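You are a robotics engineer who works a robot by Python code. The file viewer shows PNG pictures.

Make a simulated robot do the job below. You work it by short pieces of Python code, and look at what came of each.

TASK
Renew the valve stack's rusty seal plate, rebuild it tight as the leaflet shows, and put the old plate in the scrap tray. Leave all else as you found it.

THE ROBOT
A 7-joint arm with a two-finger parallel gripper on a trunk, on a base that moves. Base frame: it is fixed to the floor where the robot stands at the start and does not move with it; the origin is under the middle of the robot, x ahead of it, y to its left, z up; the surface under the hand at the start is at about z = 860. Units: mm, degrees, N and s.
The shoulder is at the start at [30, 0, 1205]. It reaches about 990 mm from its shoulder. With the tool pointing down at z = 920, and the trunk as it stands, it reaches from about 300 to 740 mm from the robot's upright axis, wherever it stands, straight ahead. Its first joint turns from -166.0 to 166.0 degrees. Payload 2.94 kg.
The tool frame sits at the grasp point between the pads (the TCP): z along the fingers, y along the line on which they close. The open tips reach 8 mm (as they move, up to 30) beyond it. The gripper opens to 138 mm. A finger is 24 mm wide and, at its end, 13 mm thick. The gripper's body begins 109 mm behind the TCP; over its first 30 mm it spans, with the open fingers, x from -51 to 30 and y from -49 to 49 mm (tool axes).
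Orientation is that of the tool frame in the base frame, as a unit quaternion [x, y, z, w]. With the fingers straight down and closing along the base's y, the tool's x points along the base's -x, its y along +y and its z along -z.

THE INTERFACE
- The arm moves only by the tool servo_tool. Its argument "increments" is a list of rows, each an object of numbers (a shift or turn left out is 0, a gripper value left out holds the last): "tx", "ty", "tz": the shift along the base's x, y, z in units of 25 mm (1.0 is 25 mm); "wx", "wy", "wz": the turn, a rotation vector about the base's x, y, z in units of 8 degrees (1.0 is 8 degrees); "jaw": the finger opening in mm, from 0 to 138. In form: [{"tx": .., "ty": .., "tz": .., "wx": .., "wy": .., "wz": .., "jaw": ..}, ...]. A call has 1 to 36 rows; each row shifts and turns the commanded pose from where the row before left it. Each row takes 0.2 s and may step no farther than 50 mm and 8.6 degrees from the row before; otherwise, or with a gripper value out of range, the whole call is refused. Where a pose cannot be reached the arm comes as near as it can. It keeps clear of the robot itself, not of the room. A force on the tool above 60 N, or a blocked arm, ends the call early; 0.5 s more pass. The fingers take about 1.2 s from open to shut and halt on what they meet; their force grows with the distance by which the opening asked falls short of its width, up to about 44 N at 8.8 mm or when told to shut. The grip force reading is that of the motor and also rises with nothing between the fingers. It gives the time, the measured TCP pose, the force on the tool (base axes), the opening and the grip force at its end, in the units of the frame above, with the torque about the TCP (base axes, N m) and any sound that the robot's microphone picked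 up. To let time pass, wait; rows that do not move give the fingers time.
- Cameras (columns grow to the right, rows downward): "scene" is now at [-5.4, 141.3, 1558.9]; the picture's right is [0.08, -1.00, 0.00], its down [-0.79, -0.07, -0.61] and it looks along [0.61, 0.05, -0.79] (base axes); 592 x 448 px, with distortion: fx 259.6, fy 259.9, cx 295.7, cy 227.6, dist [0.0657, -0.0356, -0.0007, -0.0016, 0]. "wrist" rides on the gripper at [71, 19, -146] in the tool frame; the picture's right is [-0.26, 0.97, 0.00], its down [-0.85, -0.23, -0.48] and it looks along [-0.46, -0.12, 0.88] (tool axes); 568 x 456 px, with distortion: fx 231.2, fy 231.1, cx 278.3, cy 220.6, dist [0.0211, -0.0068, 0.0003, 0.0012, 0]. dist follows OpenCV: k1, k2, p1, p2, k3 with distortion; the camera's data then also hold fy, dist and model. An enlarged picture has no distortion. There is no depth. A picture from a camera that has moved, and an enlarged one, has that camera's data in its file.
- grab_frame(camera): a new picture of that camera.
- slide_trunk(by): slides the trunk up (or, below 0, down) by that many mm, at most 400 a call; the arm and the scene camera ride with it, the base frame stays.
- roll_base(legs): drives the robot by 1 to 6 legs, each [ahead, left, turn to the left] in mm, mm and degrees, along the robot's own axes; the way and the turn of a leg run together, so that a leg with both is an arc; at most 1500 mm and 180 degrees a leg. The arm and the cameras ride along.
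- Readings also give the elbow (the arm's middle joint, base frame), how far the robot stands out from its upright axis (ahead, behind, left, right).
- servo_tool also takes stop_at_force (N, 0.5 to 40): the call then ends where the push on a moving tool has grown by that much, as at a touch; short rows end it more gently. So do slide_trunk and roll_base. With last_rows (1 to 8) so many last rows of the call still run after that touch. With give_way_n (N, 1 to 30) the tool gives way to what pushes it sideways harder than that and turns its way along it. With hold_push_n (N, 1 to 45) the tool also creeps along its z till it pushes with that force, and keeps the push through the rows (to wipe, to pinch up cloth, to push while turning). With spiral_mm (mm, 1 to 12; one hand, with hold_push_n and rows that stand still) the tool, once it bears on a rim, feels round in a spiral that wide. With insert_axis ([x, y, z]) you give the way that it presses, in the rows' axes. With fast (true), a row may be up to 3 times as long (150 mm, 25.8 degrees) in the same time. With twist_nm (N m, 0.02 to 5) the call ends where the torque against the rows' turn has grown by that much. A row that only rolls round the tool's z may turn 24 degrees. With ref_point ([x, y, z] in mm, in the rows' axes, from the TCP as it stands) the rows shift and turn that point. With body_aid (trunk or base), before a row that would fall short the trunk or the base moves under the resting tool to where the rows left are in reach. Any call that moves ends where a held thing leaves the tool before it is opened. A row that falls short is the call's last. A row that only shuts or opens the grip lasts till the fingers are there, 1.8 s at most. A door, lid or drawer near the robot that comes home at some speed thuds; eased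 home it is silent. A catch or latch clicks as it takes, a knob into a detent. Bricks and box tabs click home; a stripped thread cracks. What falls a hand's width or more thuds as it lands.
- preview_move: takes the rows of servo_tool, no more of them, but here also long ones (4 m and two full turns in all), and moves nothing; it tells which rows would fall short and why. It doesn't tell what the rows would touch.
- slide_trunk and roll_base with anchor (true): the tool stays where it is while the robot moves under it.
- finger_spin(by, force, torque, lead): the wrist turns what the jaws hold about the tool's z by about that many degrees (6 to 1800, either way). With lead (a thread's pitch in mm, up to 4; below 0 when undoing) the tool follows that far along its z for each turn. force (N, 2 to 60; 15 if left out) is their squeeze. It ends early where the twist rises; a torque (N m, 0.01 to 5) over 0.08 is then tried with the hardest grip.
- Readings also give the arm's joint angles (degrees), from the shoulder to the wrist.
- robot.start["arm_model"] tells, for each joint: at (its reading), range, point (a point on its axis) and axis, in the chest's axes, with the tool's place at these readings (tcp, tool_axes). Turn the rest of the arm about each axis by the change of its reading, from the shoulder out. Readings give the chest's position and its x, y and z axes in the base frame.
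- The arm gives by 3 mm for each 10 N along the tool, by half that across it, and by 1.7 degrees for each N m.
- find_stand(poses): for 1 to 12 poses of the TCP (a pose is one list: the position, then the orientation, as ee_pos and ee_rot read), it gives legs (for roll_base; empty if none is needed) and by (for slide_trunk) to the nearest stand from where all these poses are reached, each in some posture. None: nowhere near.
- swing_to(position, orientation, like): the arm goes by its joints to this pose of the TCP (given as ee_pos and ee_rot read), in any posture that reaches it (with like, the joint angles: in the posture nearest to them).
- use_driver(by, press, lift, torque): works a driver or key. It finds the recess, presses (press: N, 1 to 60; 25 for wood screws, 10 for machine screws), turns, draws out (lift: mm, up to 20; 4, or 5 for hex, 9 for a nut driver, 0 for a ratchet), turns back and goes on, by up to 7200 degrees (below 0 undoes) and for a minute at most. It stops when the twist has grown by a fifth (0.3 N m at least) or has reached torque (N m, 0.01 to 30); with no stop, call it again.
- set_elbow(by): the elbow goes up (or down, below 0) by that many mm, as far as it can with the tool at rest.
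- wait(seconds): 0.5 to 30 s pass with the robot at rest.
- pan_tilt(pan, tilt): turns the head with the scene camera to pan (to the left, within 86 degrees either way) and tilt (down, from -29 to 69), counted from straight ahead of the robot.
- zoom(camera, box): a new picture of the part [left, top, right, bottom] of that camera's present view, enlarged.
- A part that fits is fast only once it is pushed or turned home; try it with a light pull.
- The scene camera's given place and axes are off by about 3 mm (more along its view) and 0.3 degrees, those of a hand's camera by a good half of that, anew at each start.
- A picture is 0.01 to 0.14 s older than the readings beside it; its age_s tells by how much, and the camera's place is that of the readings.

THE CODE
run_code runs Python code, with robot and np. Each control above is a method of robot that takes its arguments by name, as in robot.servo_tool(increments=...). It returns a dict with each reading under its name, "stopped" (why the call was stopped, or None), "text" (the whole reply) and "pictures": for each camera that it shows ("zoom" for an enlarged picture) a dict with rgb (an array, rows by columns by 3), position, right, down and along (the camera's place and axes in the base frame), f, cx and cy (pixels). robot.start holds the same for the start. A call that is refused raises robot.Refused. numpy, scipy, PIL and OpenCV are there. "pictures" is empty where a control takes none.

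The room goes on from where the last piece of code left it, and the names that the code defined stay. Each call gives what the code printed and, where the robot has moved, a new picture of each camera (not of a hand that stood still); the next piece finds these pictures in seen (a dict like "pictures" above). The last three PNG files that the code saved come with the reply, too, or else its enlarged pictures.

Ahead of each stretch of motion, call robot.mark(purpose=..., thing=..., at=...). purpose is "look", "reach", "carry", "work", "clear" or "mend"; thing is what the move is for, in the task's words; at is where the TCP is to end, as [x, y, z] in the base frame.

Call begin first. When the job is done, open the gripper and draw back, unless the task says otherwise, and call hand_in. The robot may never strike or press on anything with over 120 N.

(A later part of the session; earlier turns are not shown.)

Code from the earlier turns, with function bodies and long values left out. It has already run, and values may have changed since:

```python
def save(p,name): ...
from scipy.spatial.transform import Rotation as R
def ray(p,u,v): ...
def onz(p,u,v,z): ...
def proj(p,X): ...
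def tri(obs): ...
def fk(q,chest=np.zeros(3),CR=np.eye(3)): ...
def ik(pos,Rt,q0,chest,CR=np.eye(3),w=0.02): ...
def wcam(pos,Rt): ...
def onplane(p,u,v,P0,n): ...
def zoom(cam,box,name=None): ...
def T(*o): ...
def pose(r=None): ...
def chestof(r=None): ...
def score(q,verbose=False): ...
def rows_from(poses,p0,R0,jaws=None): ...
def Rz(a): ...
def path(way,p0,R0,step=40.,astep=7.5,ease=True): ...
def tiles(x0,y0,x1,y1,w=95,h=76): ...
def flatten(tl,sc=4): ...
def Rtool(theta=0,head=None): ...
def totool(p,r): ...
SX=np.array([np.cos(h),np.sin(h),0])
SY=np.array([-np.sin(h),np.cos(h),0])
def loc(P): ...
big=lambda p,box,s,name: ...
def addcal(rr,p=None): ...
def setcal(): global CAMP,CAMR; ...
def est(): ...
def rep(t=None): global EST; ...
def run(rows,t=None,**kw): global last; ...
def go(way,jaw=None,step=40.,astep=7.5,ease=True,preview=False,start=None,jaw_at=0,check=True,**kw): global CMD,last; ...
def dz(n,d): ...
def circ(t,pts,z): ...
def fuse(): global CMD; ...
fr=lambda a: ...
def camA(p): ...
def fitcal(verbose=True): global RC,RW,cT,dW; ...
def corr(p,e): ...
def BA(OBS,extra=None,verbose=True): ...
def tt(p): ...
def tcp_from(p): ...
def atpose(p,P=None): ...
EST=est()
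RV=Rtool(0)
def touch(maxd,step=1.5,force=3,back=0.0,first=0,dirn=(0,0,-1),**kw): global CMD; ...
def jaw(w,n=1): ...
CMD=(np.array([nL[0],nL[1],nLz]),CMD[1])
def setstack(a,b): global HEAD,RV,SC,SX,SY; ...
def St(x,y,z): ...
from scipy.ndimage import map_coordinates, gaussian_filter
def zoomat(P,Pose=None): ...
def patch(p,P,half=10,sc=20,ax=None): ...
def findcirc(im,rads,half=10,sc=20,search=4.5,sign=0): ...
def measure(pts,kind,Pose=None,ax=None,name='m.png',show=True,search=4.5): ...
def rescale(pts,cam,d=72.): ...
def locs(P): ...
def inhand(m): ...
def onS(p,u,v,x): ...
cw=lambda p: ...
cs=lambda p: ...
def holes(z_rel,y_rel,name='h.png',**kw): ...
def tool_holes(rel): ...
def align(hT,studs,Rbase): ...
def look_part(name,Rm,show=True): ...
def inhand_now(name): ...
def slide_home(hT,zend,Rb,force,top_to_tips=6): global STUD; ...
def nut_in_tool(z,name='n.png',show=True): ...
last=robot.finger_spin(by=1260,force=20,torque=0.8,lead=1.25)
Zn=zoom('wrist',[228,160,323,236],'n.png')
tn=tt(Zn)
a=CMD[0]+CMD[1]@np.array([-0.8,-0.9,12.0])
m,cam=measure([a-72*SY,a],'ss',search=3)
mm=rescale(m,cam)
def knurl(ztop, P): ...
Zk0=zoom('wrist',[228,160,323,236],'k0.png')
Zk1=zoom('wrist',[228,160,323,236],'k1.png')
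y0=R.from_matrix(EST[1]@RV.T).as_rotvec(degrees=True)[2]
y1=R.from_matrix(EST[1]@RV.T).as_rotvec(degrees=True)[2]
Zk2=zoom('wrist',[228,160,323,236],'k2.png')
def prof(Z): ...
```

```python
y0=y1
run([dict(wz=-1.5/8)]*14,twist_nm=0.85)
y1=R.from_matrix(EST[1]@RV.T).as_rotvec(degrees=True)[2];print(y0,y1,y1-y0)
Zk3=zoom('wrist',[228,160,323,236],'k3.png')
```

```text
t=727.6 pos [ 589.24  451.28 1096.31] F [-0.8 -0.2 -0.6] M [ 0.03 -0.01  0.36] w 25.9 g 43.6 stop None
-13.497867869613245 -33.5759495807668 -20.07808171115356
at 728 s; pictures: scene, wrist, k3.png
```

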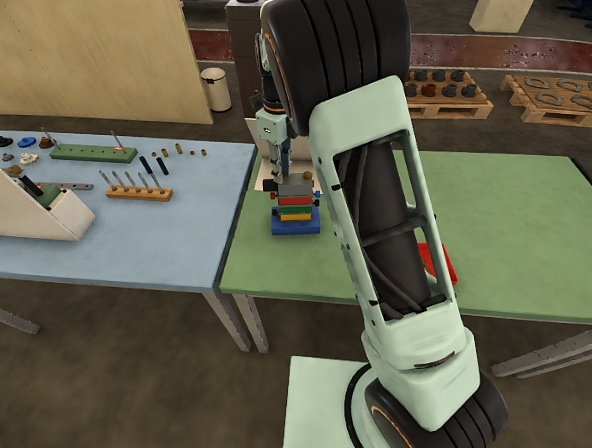

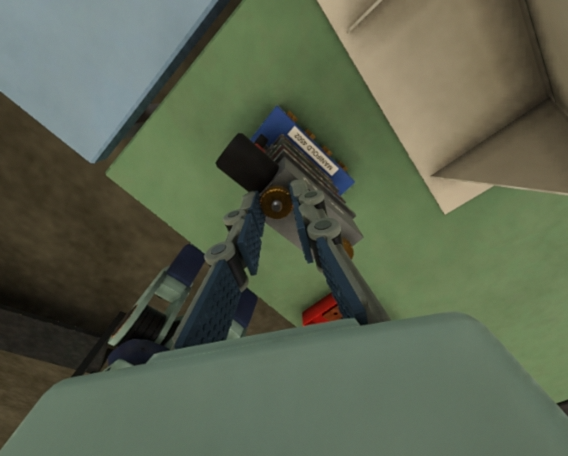

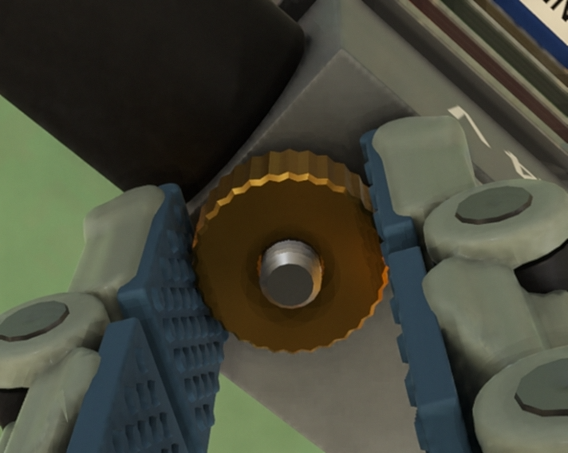

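```python
fuse();p0,R0=CMD
robot.mark(purpose='clear',thing='valve stack',at=[440,130,1200])
jaw(45)
go([(p0+[0,0,20],R0),(p0+[-8,-8,55],R0),([520,320,1190],Rz(10)@RV),([440,130,1200],Rz(45)@RV)],jaw=110,jaw_at=4)
Zf1=zoom('scene',[247,165,342,240],'f1.png')
Zf2=zoom('scene',[235,105,475,300],'f2.png')
```

```text
fuse [ 589.3  450.4 1096. ] [ 589.24  451.28 1096.31] [ 588.99  450.78 1096.12]
t=728.4 pos [ 590.01  451.64 1095.95] F [ 0.  -0.4  0.2] M [ 0.02 -0.02  0.01] w 44.6 g 0.1 stop None | mean force: [-0.02, 0.3, -0.23]
t=731.9 pos [ 440.14  132.54 1199.14] F [-0.3 -0.3 -0.5] M [-0.01  0.02  0.04] w 109.6 g 0.1 stop None err [ 0.14  2.54 -0.86] rerr [ 0.22 -0.04 -0.68]
at 732 s; pictures: scene, wrist, f1.png, f2.png
```

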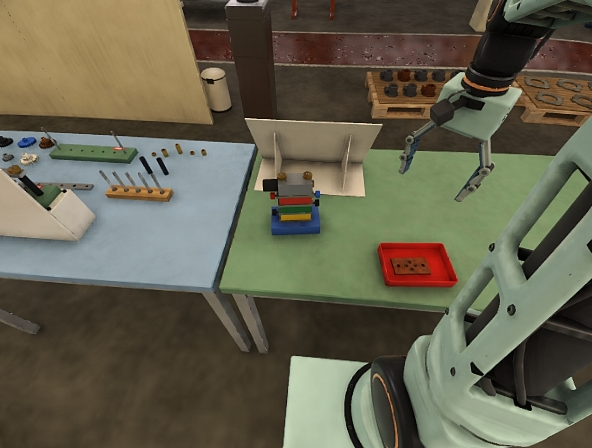

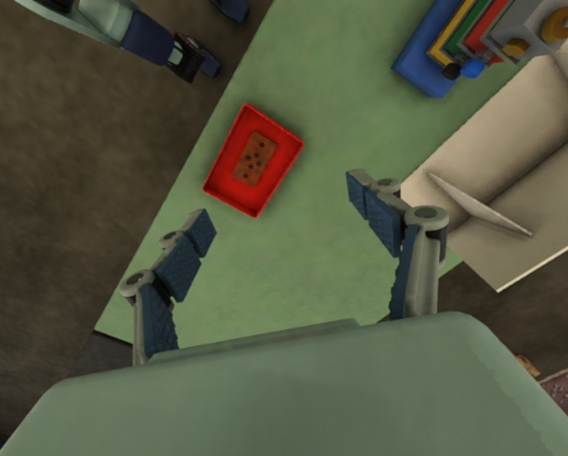

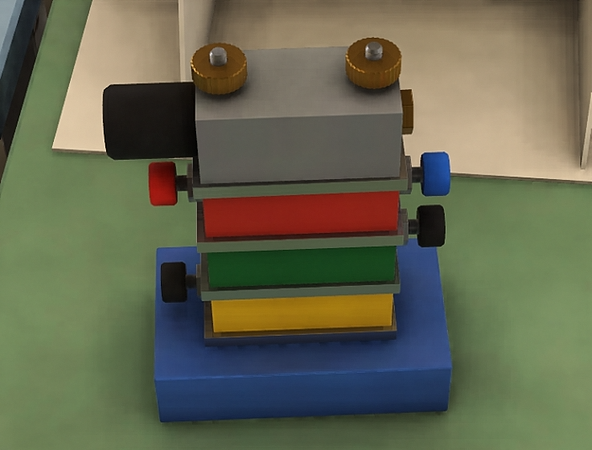

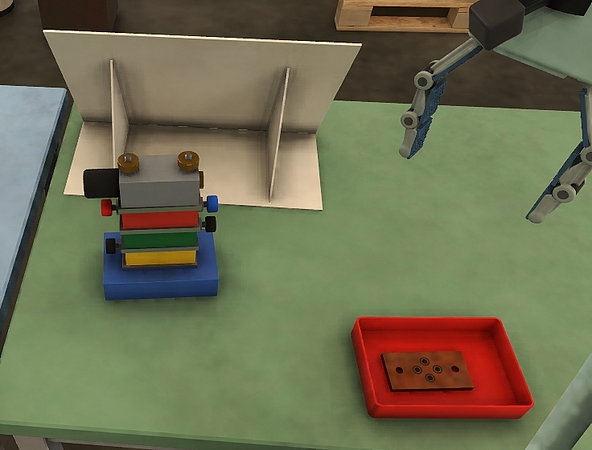

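Request:
hand_in()

```text
Handed in.
```

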